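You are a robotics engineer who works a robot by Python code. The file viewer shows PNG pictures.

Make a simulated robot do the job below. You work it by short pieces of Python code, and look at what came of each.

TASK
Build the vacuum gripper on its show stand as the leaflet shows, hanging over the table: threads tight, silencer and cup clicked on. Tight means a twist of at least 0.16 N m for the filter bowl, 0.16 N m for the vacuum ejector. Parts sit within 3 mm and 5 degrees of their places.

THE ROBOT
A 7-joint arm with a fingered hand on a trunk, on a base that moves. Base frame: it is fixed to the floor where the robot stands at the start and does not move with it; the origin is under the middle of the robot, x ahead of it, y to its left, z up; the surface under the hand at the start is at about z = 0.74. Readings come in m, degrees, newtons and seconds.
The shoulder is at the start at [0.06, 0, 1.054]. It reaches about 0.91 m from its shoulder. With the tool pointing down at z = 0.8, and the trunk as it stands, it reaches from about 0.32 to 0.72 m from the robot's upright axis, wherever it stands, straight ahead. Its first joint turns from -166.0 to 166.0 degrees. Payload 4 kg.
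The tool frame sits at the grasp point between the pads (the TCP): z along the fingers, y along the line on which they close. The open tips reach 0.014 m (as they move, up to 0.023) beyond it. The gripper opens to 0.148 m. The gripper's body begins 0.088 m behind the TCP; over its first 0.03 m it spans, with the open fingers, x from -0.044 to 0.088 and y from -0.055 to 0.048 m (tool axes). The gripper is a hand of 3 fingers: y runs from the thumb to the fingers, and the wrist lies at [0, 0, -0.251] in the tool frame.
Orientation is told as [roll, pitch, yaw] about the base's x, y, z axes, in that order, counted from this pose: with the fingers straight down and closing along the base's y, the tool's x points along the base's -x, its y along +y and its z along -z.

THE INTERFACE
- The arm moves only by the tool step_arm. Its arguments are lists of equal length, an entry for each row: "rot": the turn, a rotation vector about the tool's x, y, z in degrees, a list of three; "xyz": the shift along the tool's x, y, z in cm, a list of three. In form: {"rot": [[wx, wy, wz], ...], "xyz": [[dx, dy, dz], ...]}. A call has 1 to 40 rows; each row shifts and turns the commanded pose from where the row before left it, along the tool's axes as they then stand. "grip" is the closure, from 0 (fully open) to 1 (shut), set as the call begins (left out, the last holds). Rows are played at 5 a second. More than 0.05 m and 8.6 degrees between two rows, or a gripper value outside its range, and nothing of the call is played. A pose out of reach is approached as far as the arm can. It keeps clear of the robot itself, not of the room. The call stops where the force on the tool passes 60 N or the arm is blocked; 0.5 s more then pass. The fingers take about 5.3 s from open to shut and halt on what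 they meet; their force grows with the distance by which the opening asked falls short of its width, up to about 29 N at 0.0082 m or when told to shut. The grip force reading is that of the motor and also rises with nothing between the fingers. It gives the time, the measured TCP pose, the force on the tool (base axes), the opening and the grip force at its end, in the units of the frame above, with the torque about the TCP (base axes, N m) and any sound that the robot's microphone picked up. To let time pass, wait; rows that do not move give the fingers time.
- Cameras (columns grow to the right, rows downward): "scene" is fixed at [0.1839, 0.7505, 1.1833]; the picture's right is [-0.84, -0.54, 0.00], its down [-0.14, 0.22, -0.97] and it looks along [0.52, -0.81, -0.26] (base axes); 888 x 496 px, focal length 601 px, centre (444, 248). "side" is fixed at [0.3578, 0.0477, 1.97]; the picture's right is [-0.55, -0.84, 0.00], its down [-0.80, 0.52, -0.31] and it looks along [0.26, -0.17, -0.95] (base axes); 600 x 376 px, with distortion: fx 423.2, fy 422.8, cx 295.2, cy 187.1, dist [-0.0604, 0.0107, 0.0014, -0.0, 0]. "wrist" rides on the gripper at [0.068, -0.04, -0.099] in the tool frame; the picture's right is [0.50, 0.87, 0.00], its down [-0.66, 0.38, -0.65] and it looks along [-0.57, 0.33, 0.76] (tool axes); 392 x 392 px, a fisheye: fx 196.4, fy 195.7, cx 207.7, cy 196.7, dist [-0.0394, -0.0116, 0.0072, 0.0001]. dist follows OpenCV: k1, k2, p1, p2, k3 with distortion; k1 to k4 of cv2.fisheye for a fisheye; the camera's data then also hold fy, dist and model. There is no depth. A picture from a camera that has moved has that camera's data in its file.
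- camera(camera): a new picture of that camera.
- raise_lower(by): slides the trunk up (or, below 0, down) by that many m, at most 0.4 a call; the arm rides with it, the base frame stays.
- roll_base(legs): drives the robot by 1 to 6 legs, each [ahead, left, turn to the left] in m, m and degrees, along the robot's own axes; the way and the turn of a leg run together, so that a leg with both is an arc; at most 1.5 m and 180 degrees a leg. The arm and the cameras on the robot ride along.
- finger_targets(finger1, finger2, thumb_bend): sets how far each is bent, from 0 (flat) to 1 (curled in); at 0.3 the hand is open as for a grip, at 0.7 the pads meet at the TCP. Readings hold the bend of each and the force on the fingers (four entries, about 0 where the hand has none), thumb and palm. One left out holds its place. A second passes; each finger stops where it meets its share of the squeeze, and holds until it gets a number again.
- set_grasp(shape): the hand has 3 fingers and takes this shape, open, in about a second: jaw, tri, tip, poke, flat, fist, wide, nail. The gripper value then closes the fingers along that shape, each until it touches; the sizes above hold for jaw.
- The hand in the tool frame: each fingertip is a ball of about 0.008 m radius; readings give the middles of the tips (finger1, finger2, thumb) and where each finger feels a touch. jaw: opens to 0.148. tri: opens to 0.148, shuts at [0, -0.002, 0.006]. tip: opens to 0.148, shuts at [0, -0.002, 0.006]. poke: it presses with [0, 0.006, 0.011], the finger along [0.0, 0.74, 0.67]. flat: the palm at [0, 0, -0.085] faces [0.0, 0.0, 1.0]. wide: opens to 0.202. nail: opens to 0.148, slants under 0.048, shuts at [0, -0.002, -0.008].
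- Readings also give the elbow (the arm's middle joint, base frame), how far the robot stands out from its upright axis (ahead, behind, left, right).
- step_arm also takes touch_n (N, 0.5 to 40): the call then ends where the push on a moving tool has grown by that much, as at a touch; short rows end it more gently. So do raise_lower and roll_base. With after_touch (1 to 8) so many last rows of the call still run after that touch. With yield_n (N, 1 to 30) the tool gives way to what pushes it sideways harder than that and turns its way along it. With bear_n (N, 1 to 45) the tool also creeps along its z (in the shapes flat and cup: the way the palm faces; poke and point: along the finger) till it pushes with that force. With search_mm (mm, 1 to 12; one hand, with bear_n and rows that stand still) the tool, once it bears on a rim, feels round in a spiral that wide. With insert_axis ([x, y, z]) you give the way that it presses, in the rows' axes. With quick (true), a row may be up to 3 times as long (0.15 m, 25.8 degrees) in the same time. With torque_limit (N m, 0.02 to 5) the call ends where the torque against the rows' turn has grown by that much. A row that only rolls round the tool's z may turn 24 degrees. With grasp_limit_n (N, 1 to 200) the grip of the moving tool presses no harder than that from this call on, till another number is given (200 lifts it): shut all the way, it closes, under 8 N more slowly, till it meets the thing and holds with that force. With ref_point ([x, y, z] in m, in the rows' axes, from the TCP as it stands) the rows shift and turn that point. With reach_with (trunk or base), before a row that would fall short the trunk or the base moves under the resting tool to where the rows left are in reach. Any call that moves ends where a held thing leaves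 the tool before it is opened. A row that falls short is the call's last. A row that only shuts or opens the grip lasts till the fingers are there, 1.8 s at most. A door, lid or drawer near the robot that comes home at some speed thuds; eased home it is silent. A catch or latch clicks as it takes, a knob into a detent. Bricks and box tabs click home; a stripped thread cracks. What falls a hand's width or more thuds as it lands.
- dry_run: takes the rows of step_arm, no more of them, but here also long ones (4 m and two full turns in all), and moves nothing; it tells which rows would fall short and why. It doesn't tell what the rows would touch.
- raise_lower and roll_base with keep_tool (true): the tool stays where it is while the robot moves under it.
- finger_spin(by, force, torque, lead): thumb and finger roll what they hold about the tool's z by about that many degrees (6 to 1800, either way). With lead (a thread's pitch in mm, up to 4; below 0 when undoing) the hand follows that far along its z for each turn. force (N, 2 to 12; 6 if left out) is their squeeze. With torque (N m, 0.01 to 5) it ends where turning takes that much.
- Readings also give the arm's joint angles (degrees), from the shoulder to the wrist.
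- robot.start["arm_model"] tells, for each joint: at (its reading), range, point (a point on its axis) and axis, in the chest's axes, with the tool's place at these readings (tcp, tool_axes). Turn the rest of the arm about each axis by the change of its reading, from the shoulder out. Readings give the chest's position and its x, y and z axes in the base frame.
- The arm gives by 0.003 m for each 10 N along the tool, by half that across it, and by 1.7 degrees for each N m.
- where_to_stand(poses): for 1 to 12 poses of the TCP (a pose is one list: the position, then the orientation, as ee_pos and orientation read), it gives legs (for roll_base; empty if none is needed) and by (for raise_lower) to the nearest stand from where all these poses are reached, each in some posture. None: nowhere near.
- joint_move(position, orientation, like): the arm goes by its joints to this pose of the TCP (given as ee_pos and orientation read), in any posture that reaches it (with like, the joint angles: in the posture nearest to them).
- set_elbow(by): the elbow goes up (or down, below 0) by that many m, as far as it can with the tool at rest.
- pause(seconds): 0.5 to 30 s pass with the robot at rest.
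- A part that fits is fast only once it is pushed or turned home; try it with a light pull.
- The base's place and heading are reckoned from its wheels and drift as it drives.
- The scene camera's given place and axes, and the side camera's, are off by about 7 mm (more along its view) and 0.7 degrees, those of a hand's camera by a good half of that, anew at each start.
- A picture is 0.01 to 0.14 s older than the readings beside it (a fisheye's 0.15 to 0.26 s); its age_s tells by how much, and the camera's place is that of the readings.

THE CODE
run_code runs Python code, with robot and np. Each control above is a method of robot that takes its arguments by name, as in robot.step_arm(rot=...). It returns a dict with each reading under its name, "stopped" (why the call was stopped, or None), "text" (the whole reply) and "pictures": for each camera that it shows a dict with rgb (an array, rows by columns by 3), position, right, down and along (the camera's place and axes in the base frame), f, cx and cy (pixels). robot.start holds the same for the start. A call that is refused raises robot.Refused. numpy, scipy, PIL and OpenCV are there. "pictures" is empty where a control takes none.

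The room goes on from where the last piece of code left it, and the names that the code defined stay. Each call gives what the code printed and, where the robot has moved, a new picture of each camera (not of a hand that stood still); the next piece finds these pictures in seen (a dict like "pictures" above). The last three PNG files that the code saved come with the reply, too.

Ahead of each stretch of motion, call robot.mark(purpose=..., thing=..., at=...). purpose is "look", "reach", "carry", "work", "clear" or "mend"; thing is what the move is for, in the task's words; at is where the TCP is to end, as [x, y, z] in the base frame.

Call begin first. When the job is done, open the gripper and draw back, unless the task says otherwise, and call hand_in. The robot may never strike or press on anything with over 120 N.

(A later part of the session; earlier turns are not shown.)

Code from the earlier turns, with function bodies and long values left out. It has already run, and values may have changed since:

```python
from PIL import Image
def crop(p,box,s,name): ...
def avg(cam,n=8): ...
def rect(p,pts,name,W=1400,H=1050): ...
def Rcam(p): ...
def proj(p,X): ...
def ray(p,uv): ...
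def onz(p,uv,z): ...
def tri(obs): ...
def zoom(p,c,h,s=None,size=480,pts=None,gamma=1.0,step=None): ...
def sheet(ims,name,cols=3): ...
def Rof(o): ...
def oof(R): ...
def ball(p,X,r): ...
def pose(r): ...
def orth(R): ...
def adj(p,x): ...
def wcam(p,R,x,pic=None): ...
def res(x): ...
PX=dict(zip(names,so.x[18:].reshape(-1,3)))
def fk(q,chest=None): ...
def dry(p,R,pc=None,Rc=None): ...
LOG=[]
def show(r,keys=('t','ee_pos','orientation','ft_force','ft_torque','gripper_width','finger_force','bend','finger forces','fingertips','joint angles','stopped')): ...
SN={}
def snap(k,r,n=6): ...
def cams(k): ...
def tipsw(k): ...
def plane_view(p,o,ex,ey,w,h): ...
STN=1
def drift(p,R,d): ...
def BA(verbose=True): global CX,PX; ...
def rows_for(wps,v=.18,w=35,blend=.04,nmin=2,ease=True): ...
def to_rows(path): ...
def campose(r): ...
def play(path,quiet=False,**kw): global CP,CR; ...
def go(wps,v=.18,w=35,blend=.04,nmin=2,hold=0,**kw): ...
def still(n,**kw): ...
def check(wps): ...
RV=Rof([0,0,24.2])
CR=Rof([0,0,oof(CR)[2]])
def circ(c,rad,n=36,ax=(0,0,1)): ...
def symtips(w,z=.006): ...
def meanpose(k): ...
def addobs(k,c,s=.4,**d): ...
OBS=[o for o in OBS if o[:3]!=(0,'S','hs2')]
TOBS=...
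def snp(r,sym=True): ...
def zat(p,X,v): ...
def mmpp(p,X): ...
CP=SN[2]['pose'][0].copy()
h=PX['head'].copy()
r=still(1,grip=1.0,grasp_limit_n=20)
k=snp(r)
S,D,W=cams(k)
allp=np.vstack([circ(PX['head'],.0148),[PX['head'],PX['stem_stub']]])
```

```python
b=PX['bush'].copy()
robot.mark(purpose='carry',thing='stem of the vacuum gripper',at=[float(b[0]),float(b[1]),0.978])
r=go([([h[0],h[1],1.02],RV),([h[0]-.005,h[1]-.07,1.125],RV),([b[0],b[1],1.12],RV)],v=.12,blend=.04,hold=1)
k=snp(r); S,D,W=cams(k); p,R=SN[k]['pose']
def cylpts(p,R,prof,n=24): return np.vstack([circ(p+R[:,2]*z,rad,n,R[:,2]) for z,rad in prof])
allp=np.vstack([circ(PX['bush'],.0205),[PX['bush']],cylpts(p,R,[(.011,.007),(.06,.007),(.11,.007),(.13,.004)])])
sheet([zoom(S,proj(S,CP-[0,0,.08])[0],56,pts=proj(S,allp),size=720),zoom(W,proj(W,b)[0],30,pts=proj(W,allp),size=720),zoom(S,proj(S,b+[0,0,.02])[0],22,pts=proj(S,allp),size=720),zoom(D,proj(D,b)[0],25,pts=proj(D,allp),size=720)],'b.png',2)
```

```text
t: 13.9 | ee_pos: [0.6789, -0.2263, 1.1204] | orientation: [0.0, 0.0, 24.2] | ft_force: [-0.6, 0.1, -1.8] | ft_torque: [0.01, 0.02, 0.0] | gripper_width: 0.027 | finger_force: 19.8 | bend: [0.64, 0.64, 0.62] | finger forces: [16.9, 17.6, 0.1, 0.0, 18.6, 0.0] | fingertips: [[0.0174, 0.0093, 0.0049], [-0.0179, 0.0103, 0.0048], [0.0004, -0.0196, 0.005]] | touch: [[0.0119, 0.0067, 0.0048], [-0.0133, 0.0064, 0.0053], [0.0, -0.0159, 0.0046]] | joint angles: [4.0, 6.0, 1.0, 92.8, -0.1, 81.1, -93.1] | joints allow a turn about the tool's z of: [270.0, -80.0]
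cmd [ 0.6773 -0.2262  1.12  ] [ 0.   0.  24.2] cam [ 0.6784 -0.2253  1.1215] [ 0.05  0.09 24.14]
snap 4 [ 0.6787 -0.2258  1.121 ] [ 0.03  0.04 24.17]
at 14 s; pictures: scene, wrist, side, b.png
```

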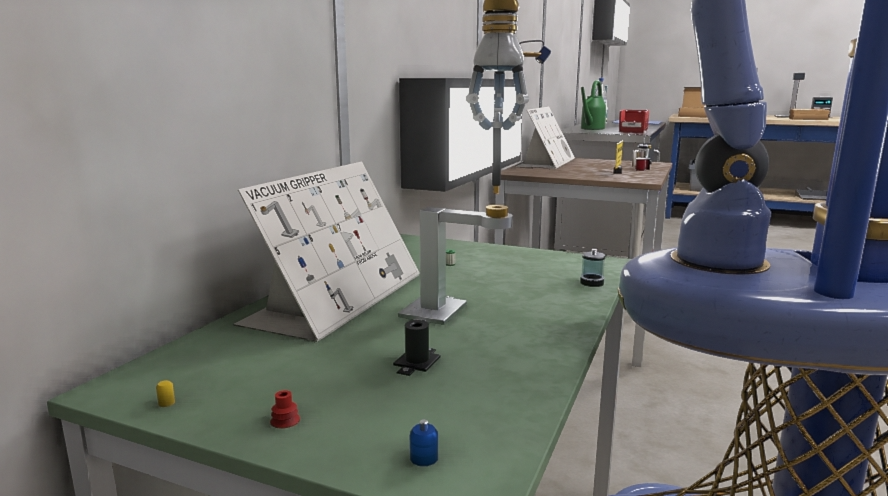

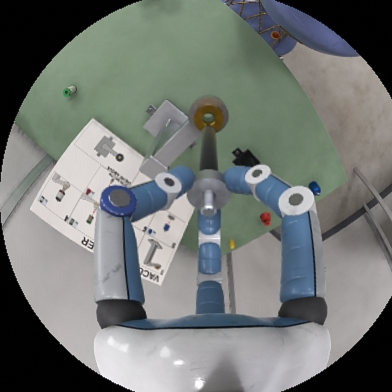

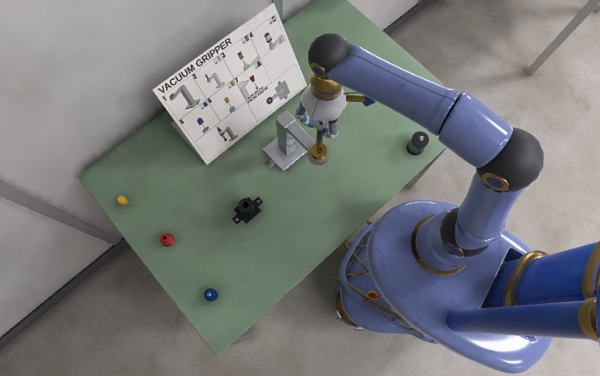

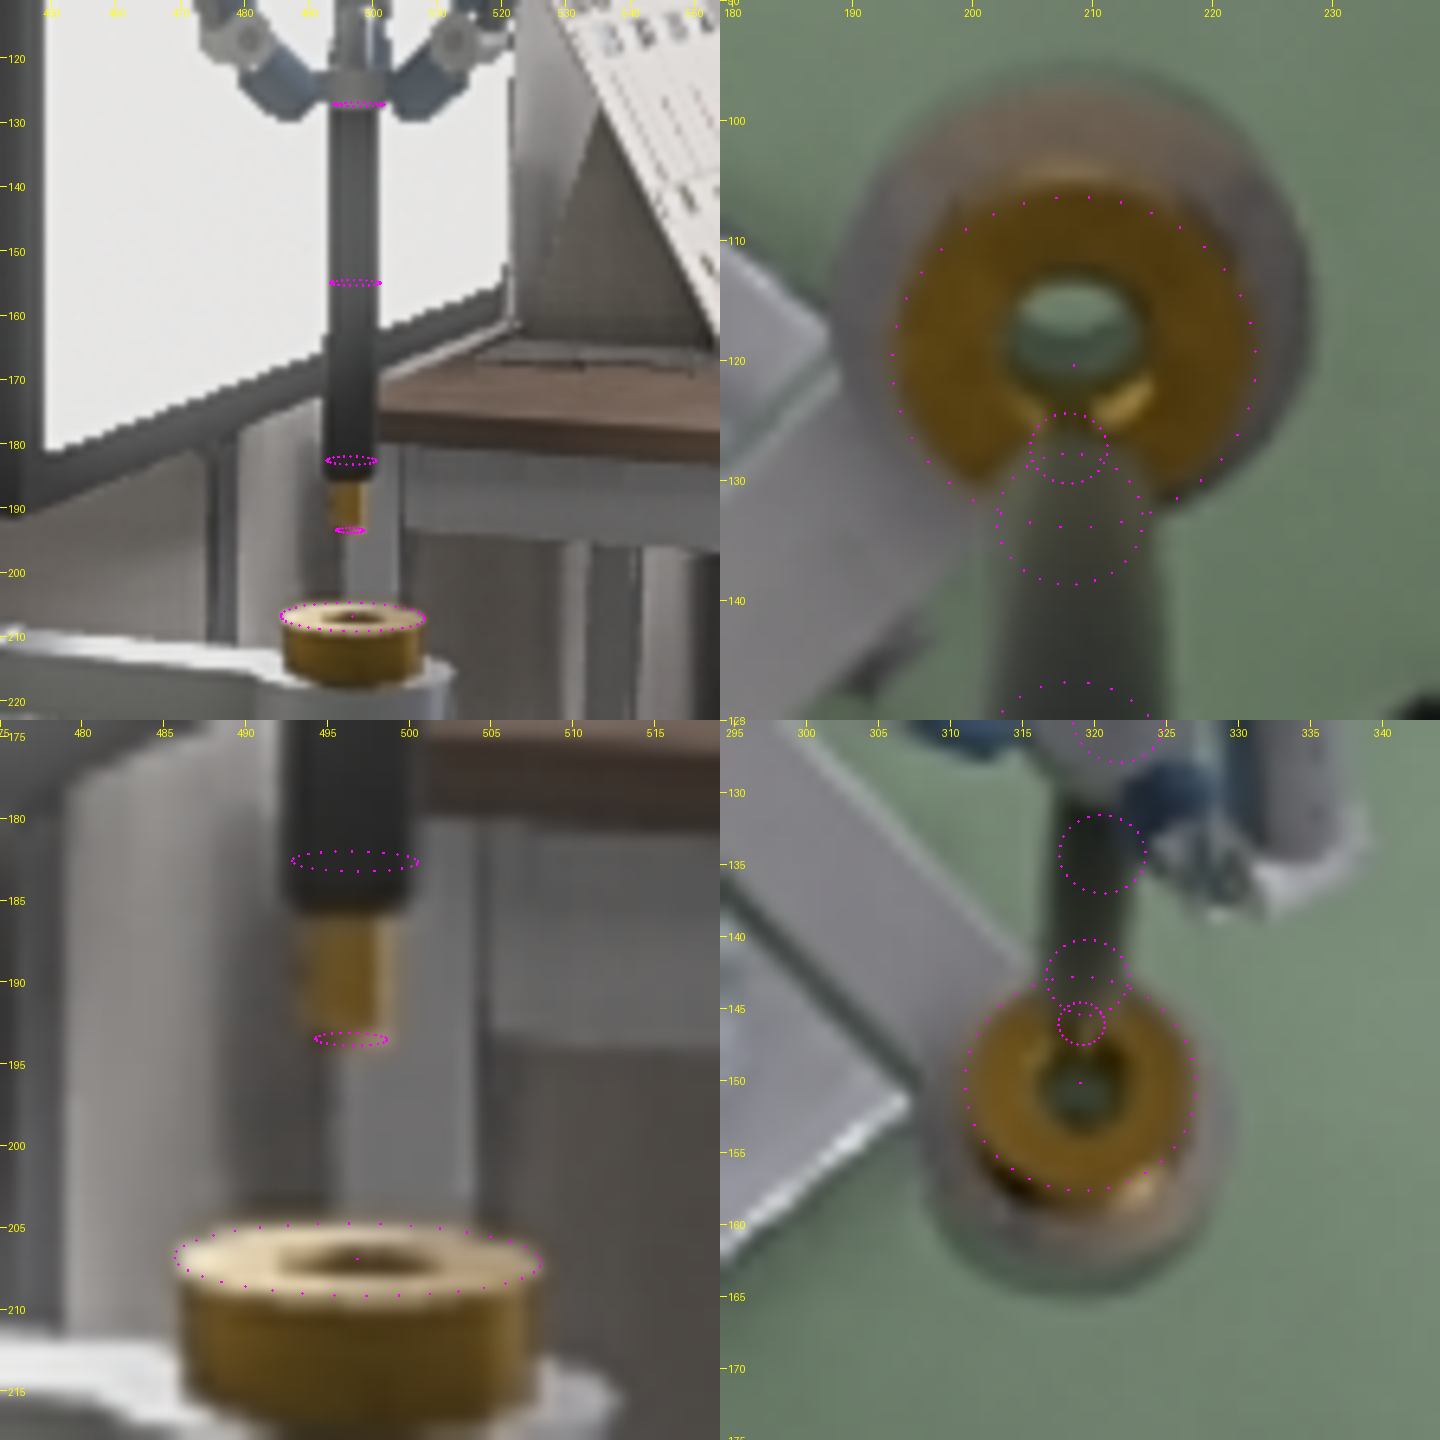

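```python
CP=SN[4]['pose'][0].copy(); c=CP[:2]+[-.001,-.0015]
r=go([([c[0],c[1],1.105],RV),([c[0],c[1],.974],RV)],v=.03,blend=.005,touch_n=6)
k=snp(r); S,D,W=cams(k); p,R=SN[k]['pose']
allp=np.vstack([circ(PX['bush'],.0205),[PX['bush']]])
sheet([zoom(S,proj(S,b)[0],30,pts=proj(S,allp),size=720),zoom(W,proj(W,b)[0],50,pts=proj(W,allp),size=720)],'b.png',2)
```

```text
t: 20.7 | ee_pos: [0.6761, -0.2278, 0.9783] | orientation: [0.0, 0.0, 24.2] | ft_force: [0.0, -0.2, 0.1] | ft_torque: [-0.04, 0.03, -0.01] | gripper_width: 0.0276 | finger_force: 20.5 | bend: [0.65, 0.64, 0.62] | finger forces: [17.7, 19.4, 0.0, 0.0, 20.6, 0.0] | fingertips: [[0.0174, 0.0093, 0.0049], [-0.0172, 0.009, 0.0048], [0.0003, -0.0208, 0.005]] | touch: [[0.0119, 0.0069, 0.0051], [-0.0131, 0.0062, 0.0056], [0.0007, -0.0168, 0.0053]] | joint angles: [4.2, 11.6, 1.1, 111.5, -0.3, 56.9, -93.0] | joints allow a turn about the tool's z of: [320.0, -80.0] | stopped in row 27: the force on the tool changed by as much as was asked; the commanded pose now lies on the row's line, as far along as the tool got
cmd [ 0.6762 -0.2277  0.9794] [ 0.06  0.12 24.2 ] cam [ 0.6762 -0.2277  0.9794] [ 0.06  0.12 24.2 ]
snap 5 [ 0.6761 -0.2278  0.9789] [ 0.03  0.06 24.2 ]
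at 21 s; pictures: scene, wrist, side, b.png
```

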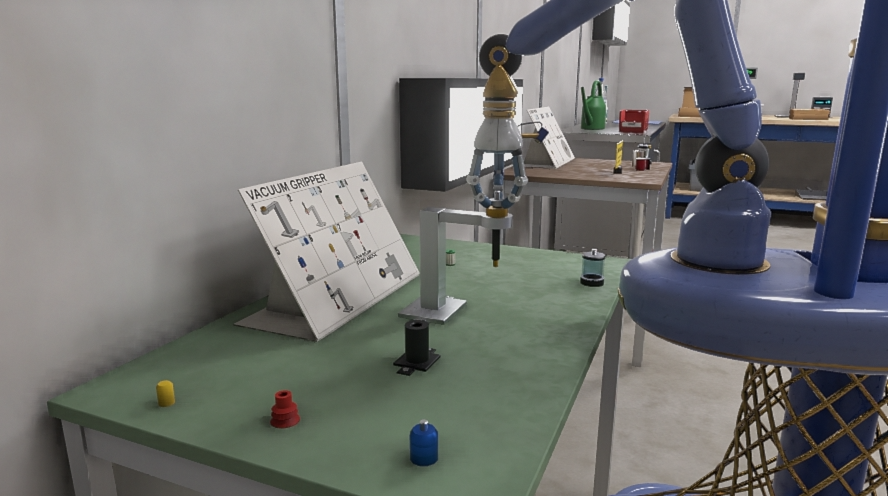

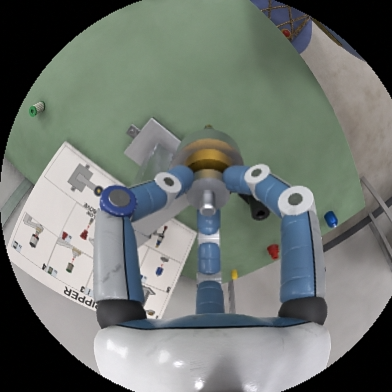

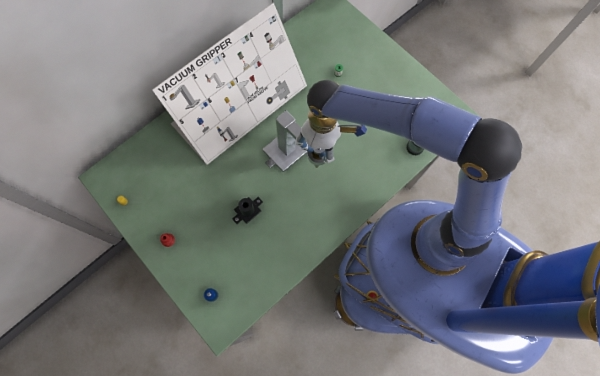

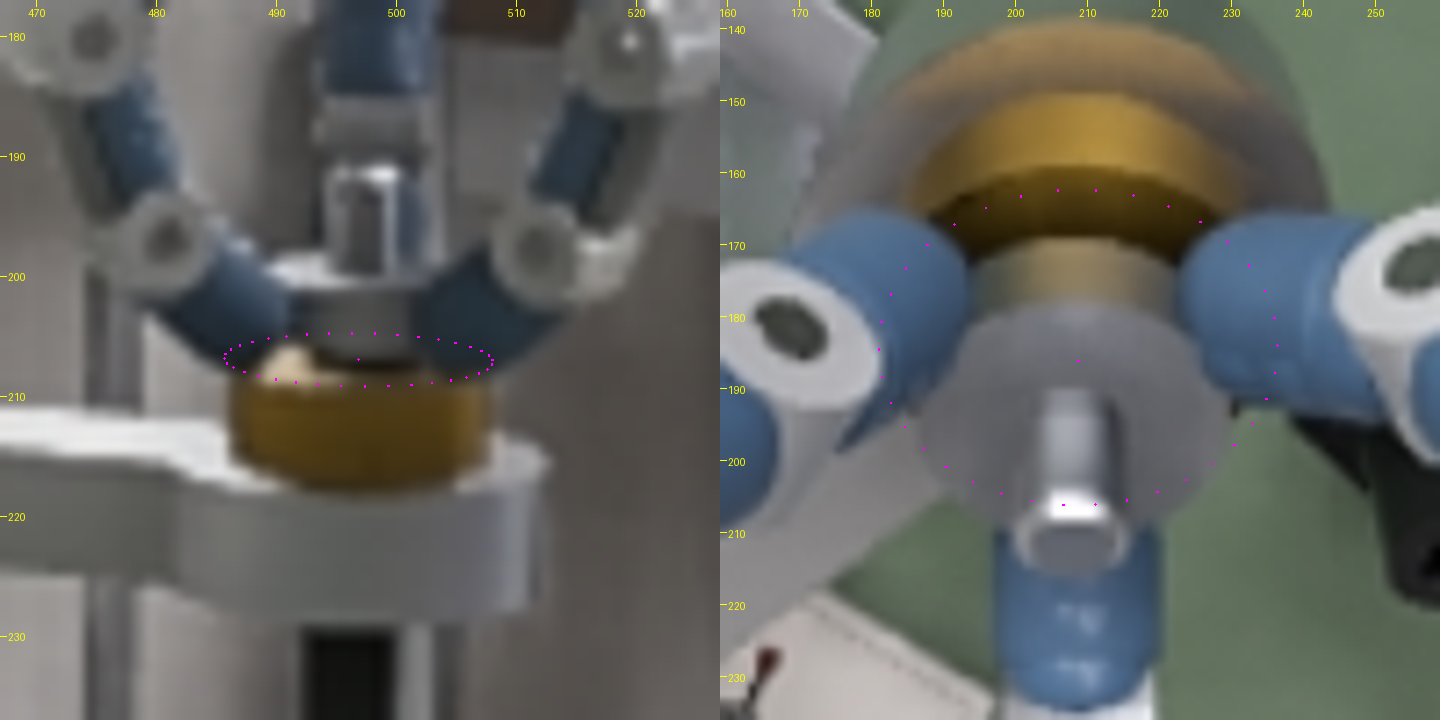

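```python
AX=SN[5]['pose'][0][:2].copy()
CP=SN[5]['pose'][0].copy(); CR=RV.copy()
def play(path,quiet=False,**kw):
    global CP,CR
    for i in range(0,len(path),40):
        part=path[i:i+40];rot,xyz=to_rows(part); turned=np.abs(rot).max()>.01
        r=robot.step_arm(rot=rot,xyz=xyz,**kw); CP,CR=part[-1]
        if r['stopped'] or 'bear_n' in kw or 'yield_n' in kw:
            p,R=campose(r); CP=(p+pose(r)[0])/2
            if turned or 'yield_n' in kw: CR=orth(R+pose(r)[1])
            break
    if not quiet:
        show(r); p,R=campose(r); print('cmd',CP.round(4),oof(CR).round(2),'cam',p.round(4),oof(R).round(2))
    return r
robot.mark(purpose='clear',thing='stem of the vacuum gripper',at=[float(AX[0]),float(AX[1]),1.04])
r=still(1,grip=0.68)
f=PX['filt_cap'].copy()
robot.mark(purpose='reach',thing='filter element',at=[float(f[0]),float(f[1]),0.772])
r=go([([AX[0],AX[1],1.045],RV),([.80,-.39,1.0],RV),([f[0]-.01,f[1],.88],RV),([f[0],f[1],.82],RV)],v=.16,blend=.03,hold=1)
k=snp(r); S,D,W=cams(k)
allp=np.vstack([circ(f,.012),circ([f[0],f[1],.743],.012),[f]])
sheet([zoom(S,proj(S,f+[0,0,.02])[0],25,pts=proj(S,allp)),zoom(W,proj(W,f)[0],30,pts=proj(W,allp)),zoom(S,proj(S,b)[0],25)]+[zoom(cams(j)[2],proj(cams(j)[2],f)[0],15,pts=proj(cams(j)[2],allp)) for j in (4,5)]+[zoom(D,proj(D,b)[0],15)],'b.png',3)
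Image.fromarray(plane_view(cams(5)[2],PX['l1'],PX['l2']-PX['l1'],PX['l4']-PX['l1'],1200,880)).save('c.png')
```

```text
t: 21.8 | ee_pos: [0.6762, -0.2278, 0.978] | orientation: [0.0, 0.0, 24.2] | ft_force: [0.4, 0.4, 0.4] | mean force: [-0.18, -0.24, 1.09] | ft_torque: [-0.02, 0.0, 0.02] | gripper_width: 0.0494 | finger_force: 0.1 | bend: [0.58, 0.58, 0.57] | finger forces: [0.0, 0.1, 0.1, 0.0, 0.0, 0.1] | fingertips: [[0.0266, 0.0154, 0.0051], [-0.028, 0.0157, 0.0051], [-0.0001, -0.0308, 0.0051]] | joint angles: [4.2, 11.6, 1.1, 111.5, -0.3, 56.9, -93.0] | joints allow a turn about the tool's z of: [320.0, -80.0]
cmd [ 0.6761 -0.2278  0.9789] [ 0.   0.  24.2] cam [ 0.6762 -0.2278  0.9792] [ 0.04  0.12 24.2 ]
t: 26.0 | ee_pos: [0.9406, -0.4967, 0.8201] | orientation: [0.0, 0.0, 24.2] | ft_force: [-0.7, 0.0, -0.7] | ft_torque: [-0.02, 0.02, 0.01] | gripper_width: 0.0492 | finger_force: 0.1 | bend: [0.58, 0.57, 0.57] | finger forces: [0.0, 0.0, 0.0, 0.1, 0.1, 0.0] | fingertips: [[0.0266, 0.0154, 0.0051], [-0.028, 0.0157, 0.0047], [-0.0003, -0.0319, 0.0052]] | joint angles: [34.2, 69.3, -4.2, 39.1, 4.1, 71.7, -127.0] | joints allow a turn about the tool's z of: [310.0, -50.0]
cmd [ 0.9424 -0.4958  0.82  ] [ 0.   0.  24.2] cam [ 0.9419 -0.4961  0.8217] [ 0.06  0.09 24.15]
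snap 6 [ 0.9412 -0.4964  0.8209] [ 0.03  0.05 24.18]
at 26 s; pictures: scene, wrist, side, b.png, c.png
```

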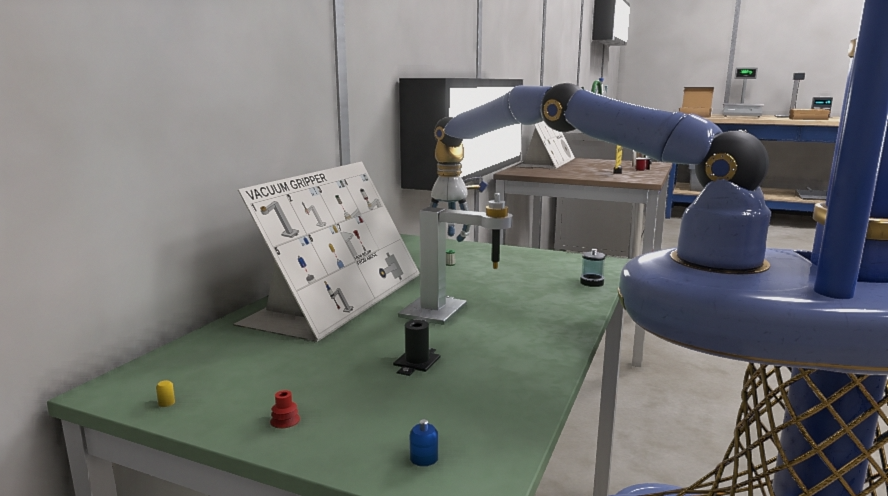

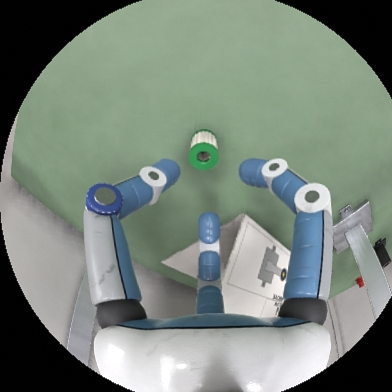

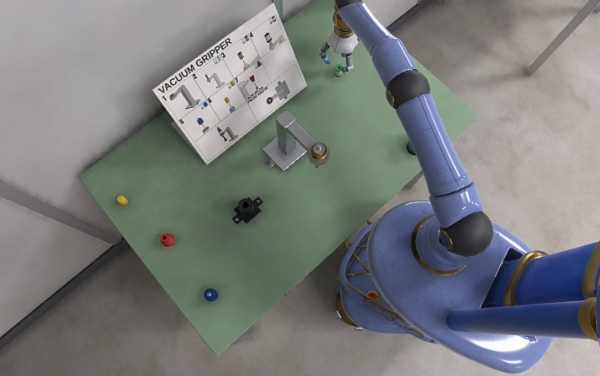

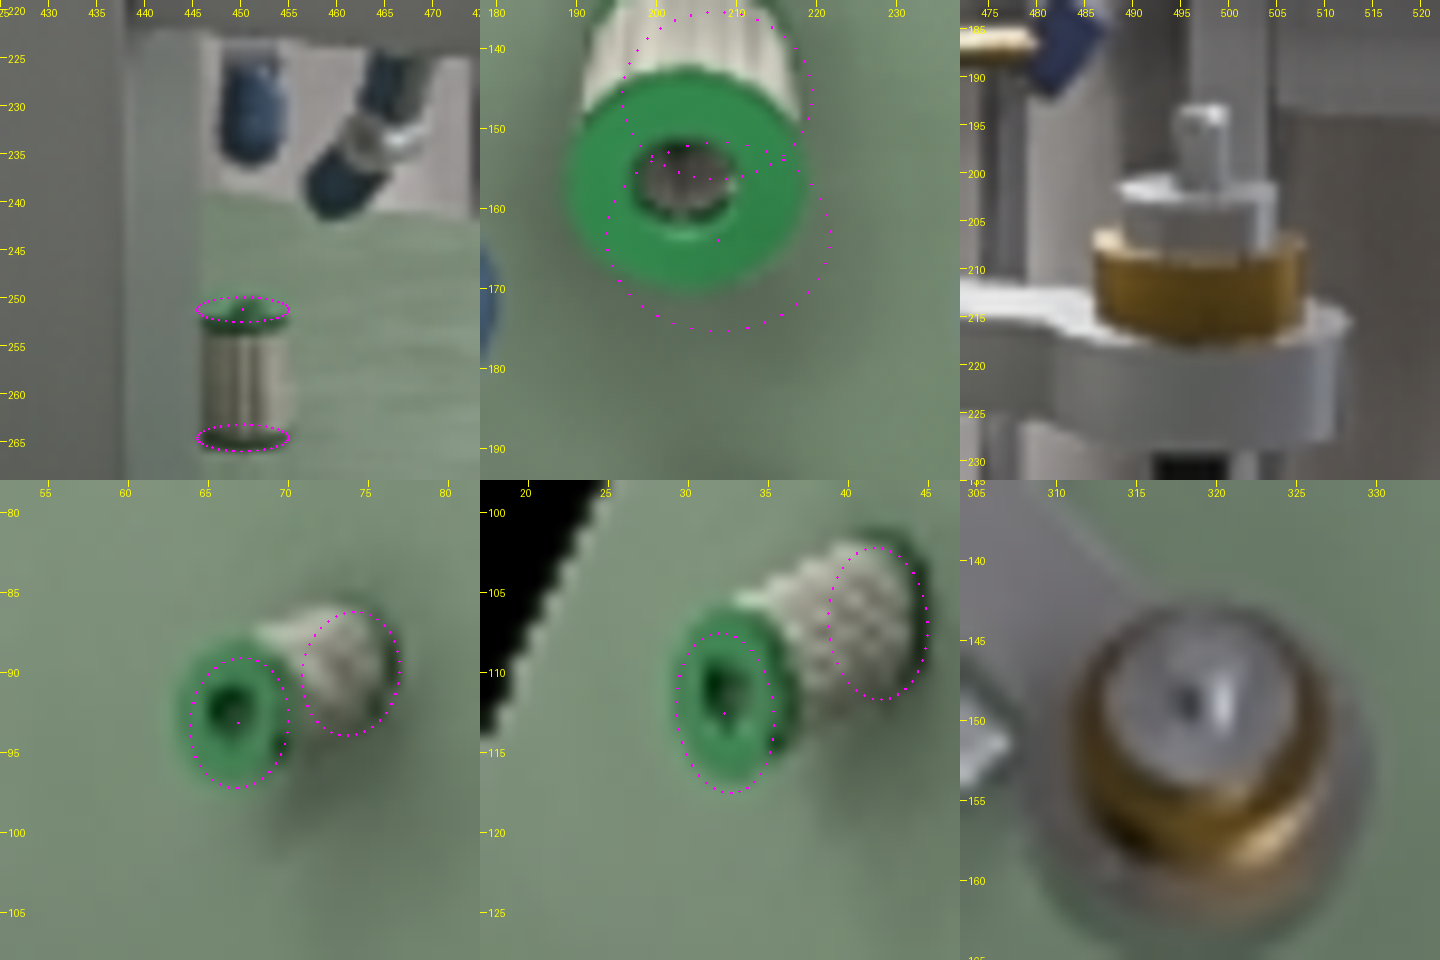

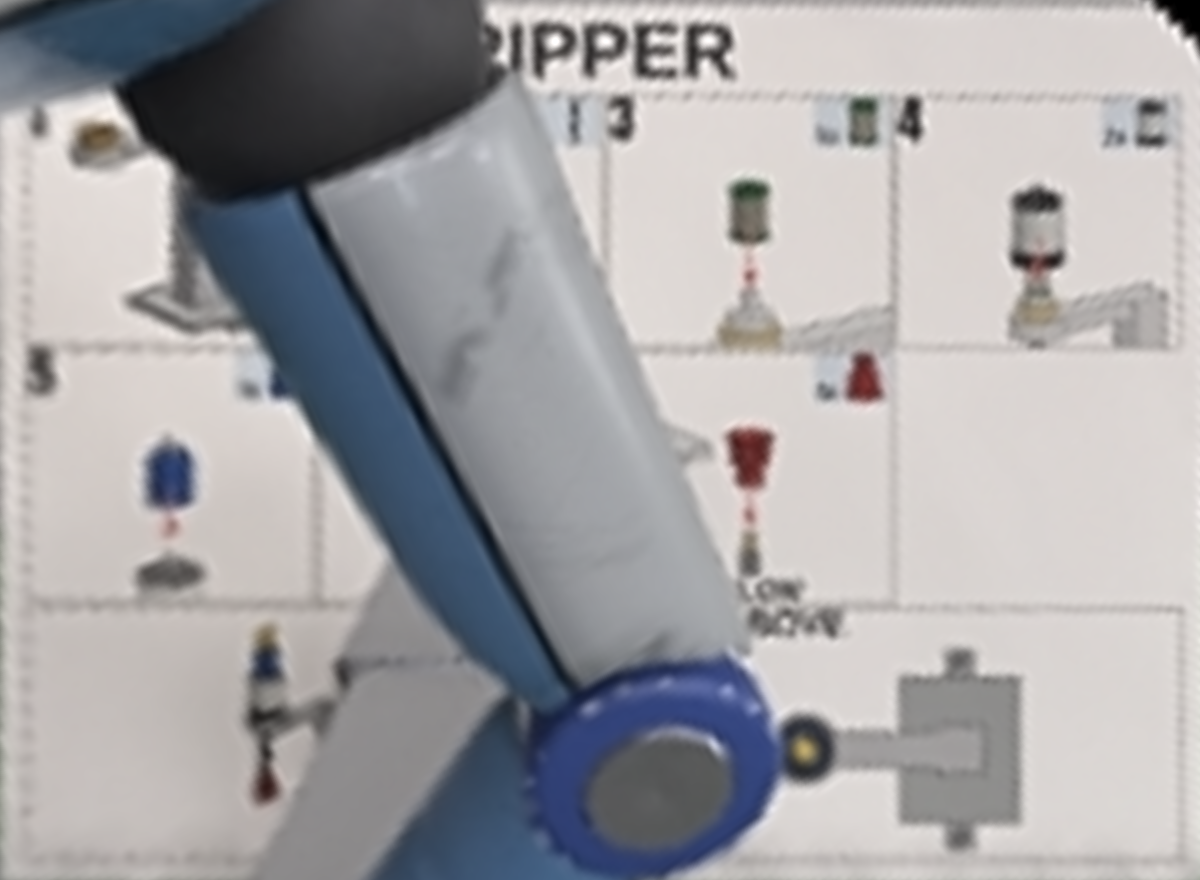

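```python
addobs(6,'W',filt_cap=(203.6,156.6)); addobs(4,'W',filt_cap=(66.6,92.6),bush=(208.3,119.6)); addobs(5,'W',filt_cap=(32.3,111.7)); addobs(3,'W',head=(208.3,195),stem_stub=(208.7,212))
addobs(5,'W',s=1.,bush=(208.3,183.5))
TOBS+=[(6,'S',0,(459.5,238.6),.5),(6,'S',2,(450.9,233.3),.5),(4,'S',0,(506.3,125.6),.6),(4,'S',1,(487,125.6),.6)]
BA(); f=PX['filt_cap'].copy(); print(SN[6]['pose'][0],SN[5]['pose'][0])
CP=SN[6]['pose'][0].copy()
if np.linalg.norm(f[:2]-CP[:2])<.012:
    r=go([([f[0],f[1],.80],RV),([f[0],f[1],f[2]-.004],RV)],grip=0.74,v=.07,blend=.01)
    r=still(1,grip=1.0,grasp_limit_n=10)
    k=snp(r); S,D,W=cams(k); p,R=SN[k]['pose']
    allp=np.vstack([circ(f,.012),circ([f[0],f[1],.743],.012),[f]])
    sheet([zoom(S,proj(S,f)[0],25,pts=proj(S,allp),size=720),zoom(W,proj(W,f)[0],45,pts=proj(W,allp),size=720)],'b.png',3)
```

```text
tip 4 S 0 [ 1.3 -0.4]
[[ 0.0027 -0.0023  0.0051  0.0078  0.0041 -0.0182]
 [ 0.0015  0.0023  0.0005  0.0068  0.0033 -0.0049]
 [ 0.007  -0.0048 -0.0033 -0.0047  0.0018  0.0014]] drift [ 0.0026 -0.0002 -0.0065] rms 0.57
bowl_base [ 0.5893 -0.55    0.7412] [1.8 3.3 2.5]
bowl_lid [ 0.5879 -0.5451  0.8083] [1.  1.6 1.5]
bowl_stub [ 0.5876 -0.5449  0.8222] [1.2 2.  1.5]
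bush [ 0.6766 -0.2274  0.9655] [0.6 0.7 0.8]
cup_top [0.7557 0.2423 0.7819] [1.1 1.1 1.2]
ej_stub [0.5471 0.2133 0.792 ] [1.  1.2 1.1]
filt_cap [ 0.9427 -0.5014  0.7743] [0.9 0.9 1.1]
head [ 0.7031 -0.0011  0.876 ] [0.7 0.7 0.8]
sil_top [0.9348 0.2991 0.7732] [1.6 1.3 1.4]
stem_stub [ 0.7028 -0.0012  0.8922] [0.7 0.8 1. ]
[ 0.94161122 -0.49572363  0.82112543] [ 0.67607735 -0.22761666  0.97893498]
t: 27.5 | ee_pos: [0.9423, -0.5003, 0.7699] | orientation: [0.0, 0.0, 24.2] | ft_force: [-0.4, 1.1, -0.3] | ft_torque: [-0.03, 0.04, -0.04] | gripper_width: 0.0377 | finger_force: 0.0 | bend: [0.6, 0.6, 0.6] | finger forces: [0.0, 0.0, 0.0, 0.0, 0.1, 0.0] | fingertips: [[0.0232, 0.014, 0.0062], [-0.0225, 0.013, 0.0066], [-0.0001, -0.0283, 0.0055]] | joint angles: [34.8, 74.9, -3.8, 36.9, 3.9, 68.3, -127.3] | joints allow a turn about the tool's z of: [310.0, -50.0]
cmd [ 0.9427 -0.5014  0.7703] [ 0.   0.  24.2] cam [ 0.9422 -0.5007  0.7702] [ 0.08  0.15 24.23]
t: 29.2 | ee_pos: [0.9424, -0.5003, 0.7698] | orientation: [0.0, 0.0, 24.2] | ft_force: [0.2, 0.6, 0.4] | mean force: [0.07, -0.06, -0.17] | ft_torque: [0.04, -0.04, 0.02] | gripper_width: 0.0 | finger_force: 3.3 | bend: [0.7, 0.69, 0.7] | finger forces: [0.0, 0.0, 0.0, 0.0, 0.1, 0.1] | fingertips: [[0.0064, 0.0044, 0.0069], [-0.0057, 0.0042, 0.0073], [0.0003, -0.0057, 0.0071]] | joint angles: [34.8, 74.9, -3.8, 36.9, 3.9, 68.3, -127.3] | joints allow a turn about the tool's z of: [310.0, -50.0]
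cmd [ 0.9427 -0.5014  0.7703] [ 0.   0.  24.2] cam [ 0.9422 -0.5007  0.7701] [ 0.07  0.13 24.22]
snap 7 [ 0.9423 -0.5005  0.7699] [ 0.04  0.06 24.21]
at 29 s; pictures: scene, wrist, side, b.png
```

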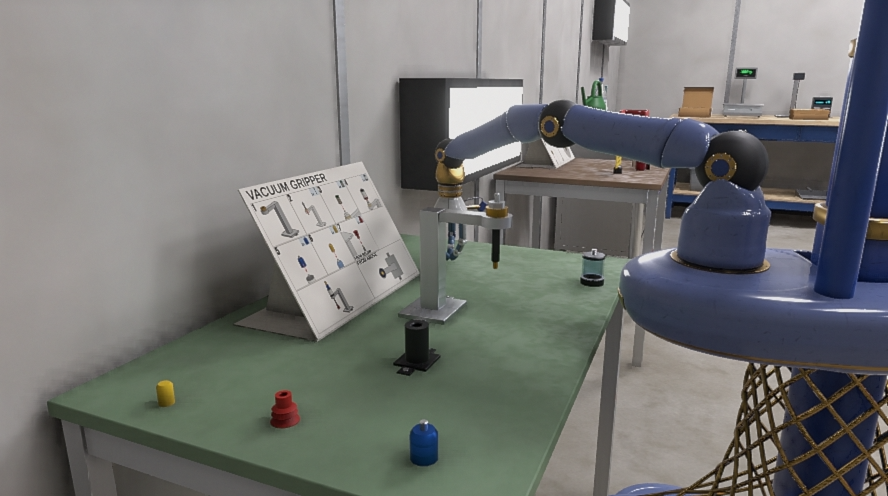

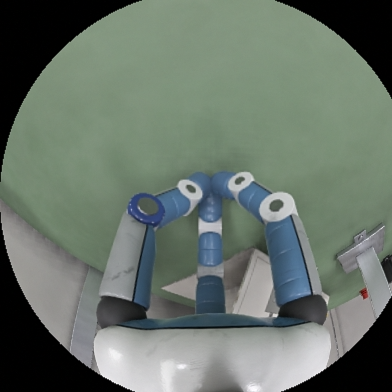

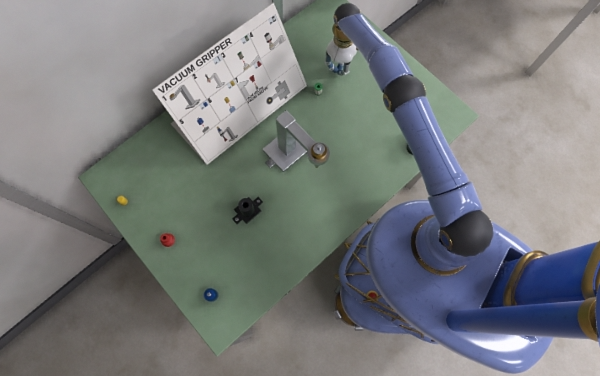

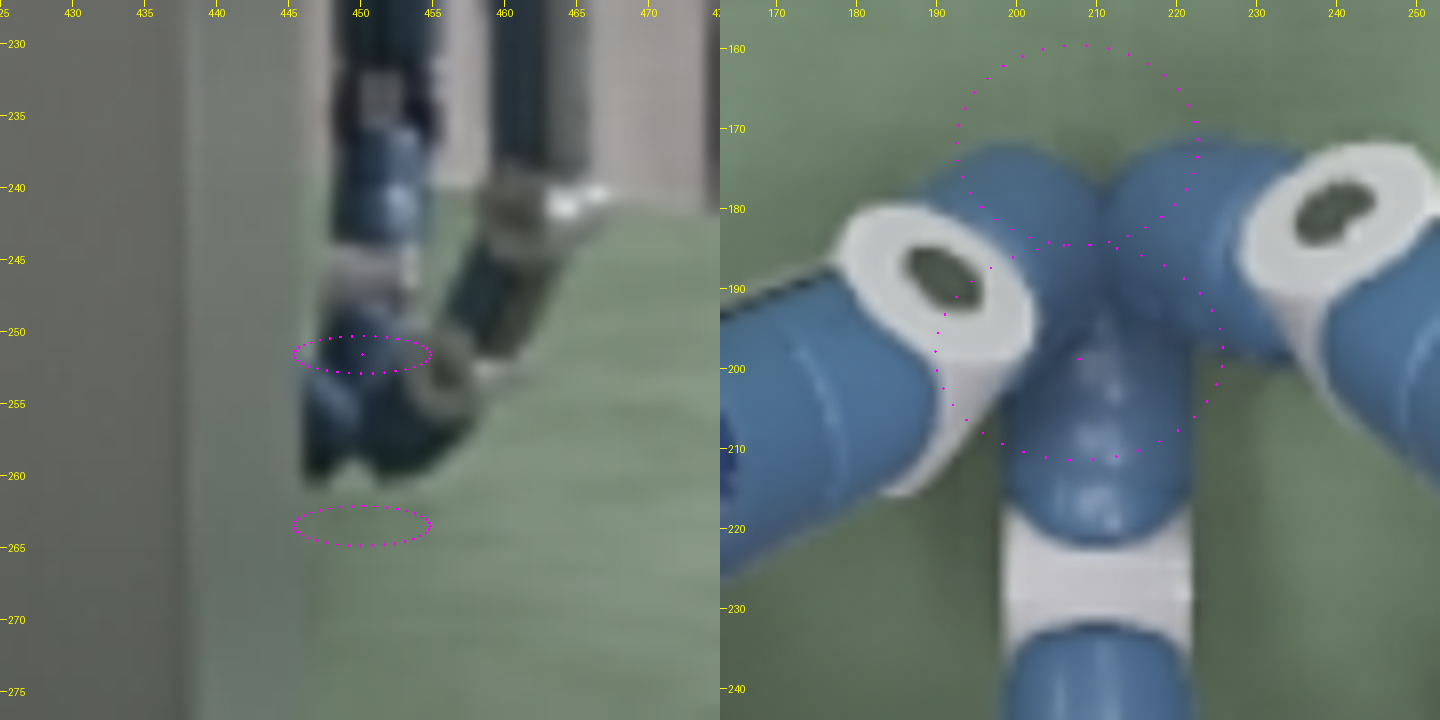

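```python
print(LOG[-1]['text'])
g=onz(D,(318.5,87),.775); print(g, proj(W,g), proj(S,g))
allp=np.vstack([circ(g,.0125),circ([g[0],g[1],.741],.0125),[g]])
sheet([zoom(D,(319,89),15,pts=proj(D,allp),size=720),zoom(D,(319,80),45,size=720),zoom(W,proj(W,g)[0],45,pts=proj(W,allp),size=720),zoom(S,proj(S,g)[0],30,pts=proj(S,allp),size=720)],'b.png',2)
sheet([zoom(cams(6)[2],(204,150),30,size=720),zoom(W,(208,220),100,size=720)],'a.png')
```

```text
t: 29.2
ee_pos: [0.9424, -0.5003, 0.7698]
orientation: [0.0, 0.0, 24.2]
ft_force: [0.2, 0.6, 0.4]
mean force: [0.07, -0.06, -0.17]
ft_torque: [0.04, -0.04, 0.02]
gripper_width: 0.0
finger_force: 3.3
shape: jaw
bend: [0.7, 0.69, 0.7]
finger forces: [0.0, 0.0, 0.0, 0.0, 0.1, 0.1]
fingertips: [[0.0064, 0.0044, 0.0069], [-0.0057, 0.0042, 0.0073], [0.0003, -0.0057, 0.0071]]
joint angles: [34.8, 74.9, -3.8, 36.9, 3.9, 68.3, -127.3]
elbow: [0.6385, -0.4314, 1.1048]
joints allow a turn about the tool's z of: [310.0, -50.0]
trunk travel left (down, up): [-0.489, 0.101]
robot x, y, heading: [0.2526, -0.3913, 24.2]
stands out: [0.637, 0.299, 0.32, 0.441]
chest position: [0.2541, -0.3912, 1.0527]
chest axes: [[0.9121, 0.4099, -0.0001], [-0.4099, 0.9121, 0.0001], [0.0001, 0.0, 1.0]]
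[ 0.91931115 -0.40258643  0.775     ] [[286.6524316  249.68653156]] [[437.01923787 262.45626418]]
at 29 s; pictures: b.png, a.png
```

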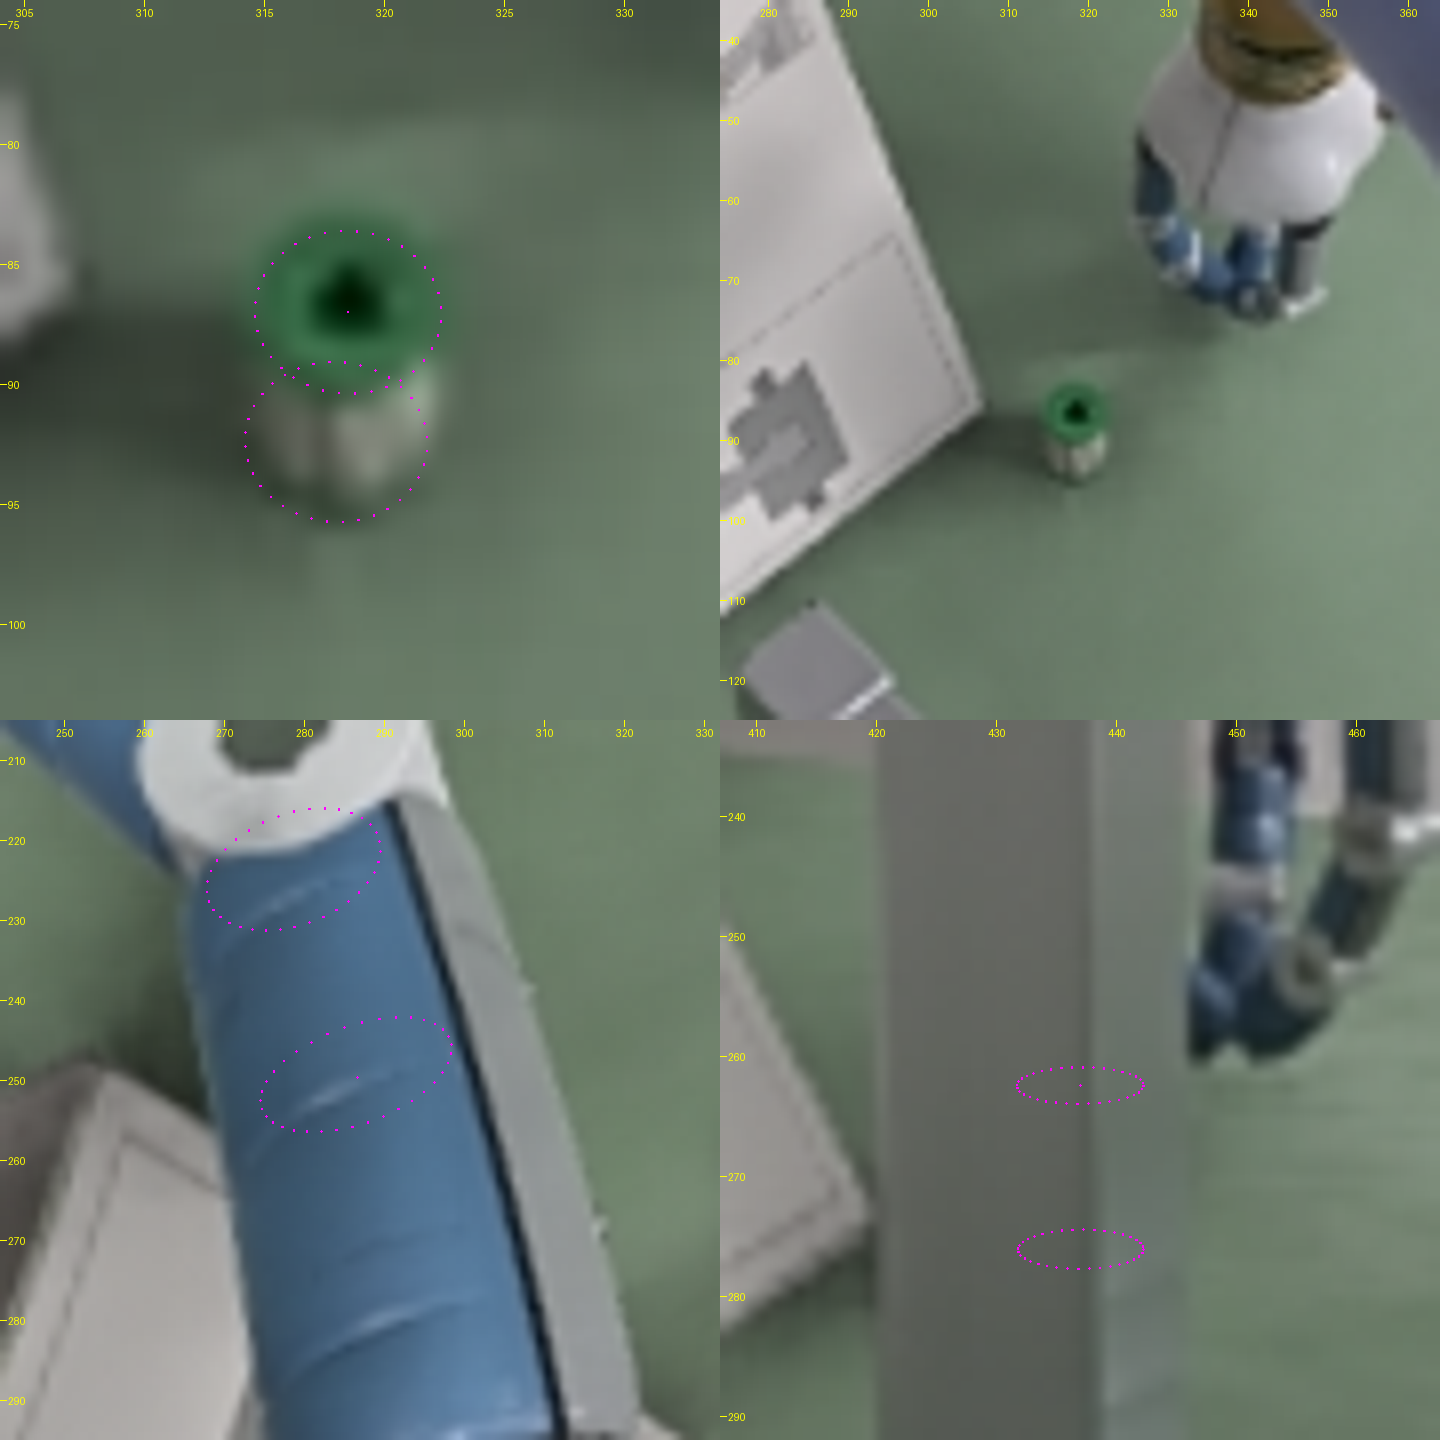

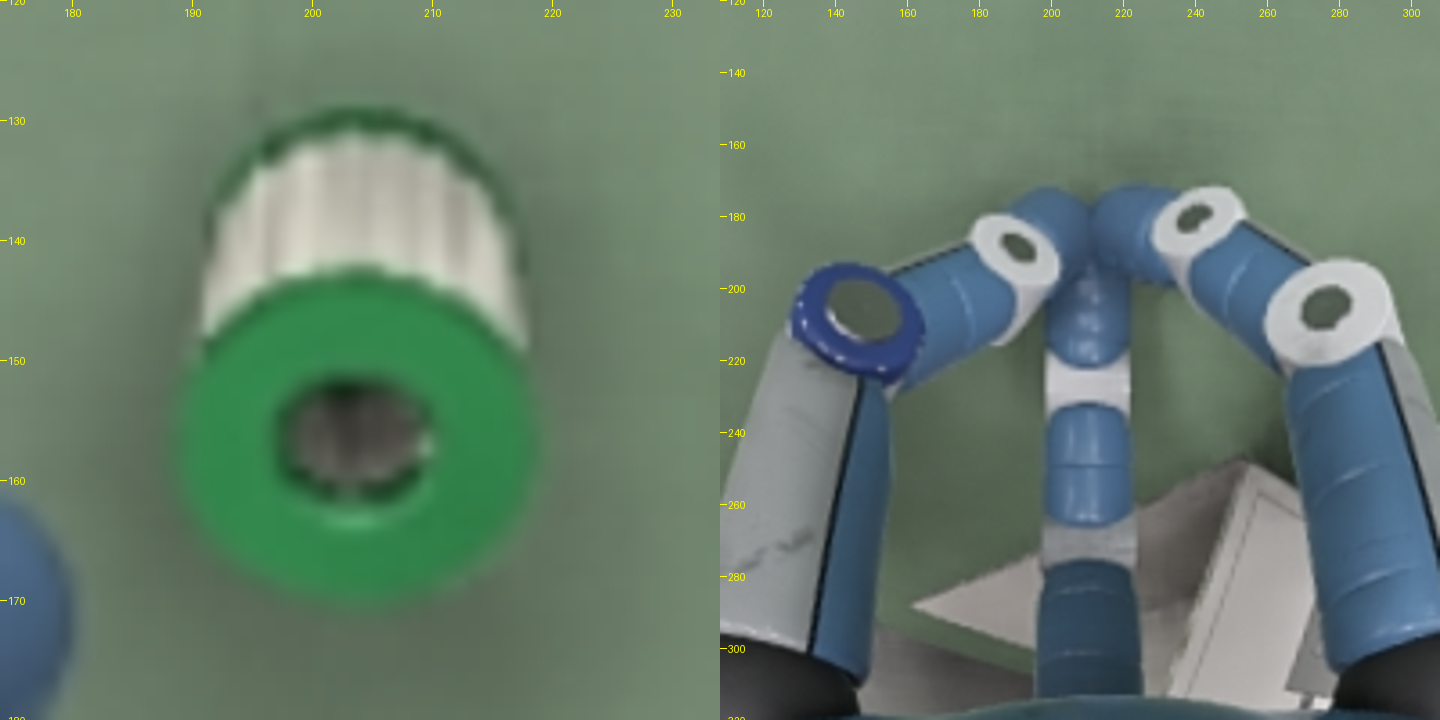

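```python
g=onz(D,(318.5,86.6),.775)
CP=SN[7]['pose'][0].copy()
robot.mark(purpose='mend',thing='filter element',at=[float(g[0]),float(g[1]),0.77])
r=robot.set_grasp(shape='tip'); show(r)
R40=Rof([0,0,40])
r=go([(CP+[-.005,.005,.06],None),([g[0],g[1]-.02,.83],R40),([g[0],g[1],.812],R40)],v=.065,blend=.02,grip=.72,hold=1)
k=snp(r); S,D,W=cams(k)
allp=np.vstack([circ(g,.0125),circ([g[0],g[1],.741],.0125),[g]])
sheet([zoom(W,proj(W,g)[0],30,pts=proj(W,allp),size=720),zoom(D,proj(D,g)[0],30,pts=proj(D,allp),size=720)],'b.png',3)
```

```text
t: 30.1 | ee_pos: [0.9424, -0.5003, 0.7698] | orientation: [0.0, 0.0, 24.2] | ft_force: [-0.1, -1.1, 0.4] | ft_torque: [0.0, 0.0, 0.0] | gripper_width: 0.1397 | finger_force: 0.0 | bend: [0.32, 0.33, 0.32] | finger forces: [0.1, 0.0, 0.1, 0.0, 0.0, 0.0] | fingertips: [[0.068, 0.0396, 0.0062], [-0.0663, 0.038, 0.0081], [0.0008, -0.0796, 0.007]] | joint angles: [34.8, 74.9, -3.8, 36.9, 3.9, 68.3, -127.3]
t: 33.7 | ee_pos: [0.9203, -0.4041, 0.8127] | orientation: [0.2, -0.2, 39.9] | ft_force: [0.2, -1.0, 0.0] | ft_torque: [0.01, 0.03, 0.02] | gripper_width: 0.0414 | finger_force: 0.0 | bend: [0.59, 0.59, 0.59] | finger forces: [0.1, 0.0, 0.0, 0.0, 0.1, 0.0] | fingertips: [[0.0242, 0.0133, 0.0069], [-0.0246, 0.0153, 0.0063], [-0.0002, -0.0292, 0.0066]] | joint angles: [26.5, 60.9, -2.2, 57.7, 2.4, 61.4, -134.5] | joints allow a turn about the tool's z of: [330.0, -50.0]
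cmd [ 0.9205 -0.4034  0.812 ] [ 0.  0. 40.] cam [ 0.9209 -0.4037  0.8134] [ 0.24  0.   39.84]
snap 8 [ 0.9206 -0.4039  0.813 ] [ 0.22 -0.1  39.87]
at 34 s; pictures: scene, wrist, side, b.png
```

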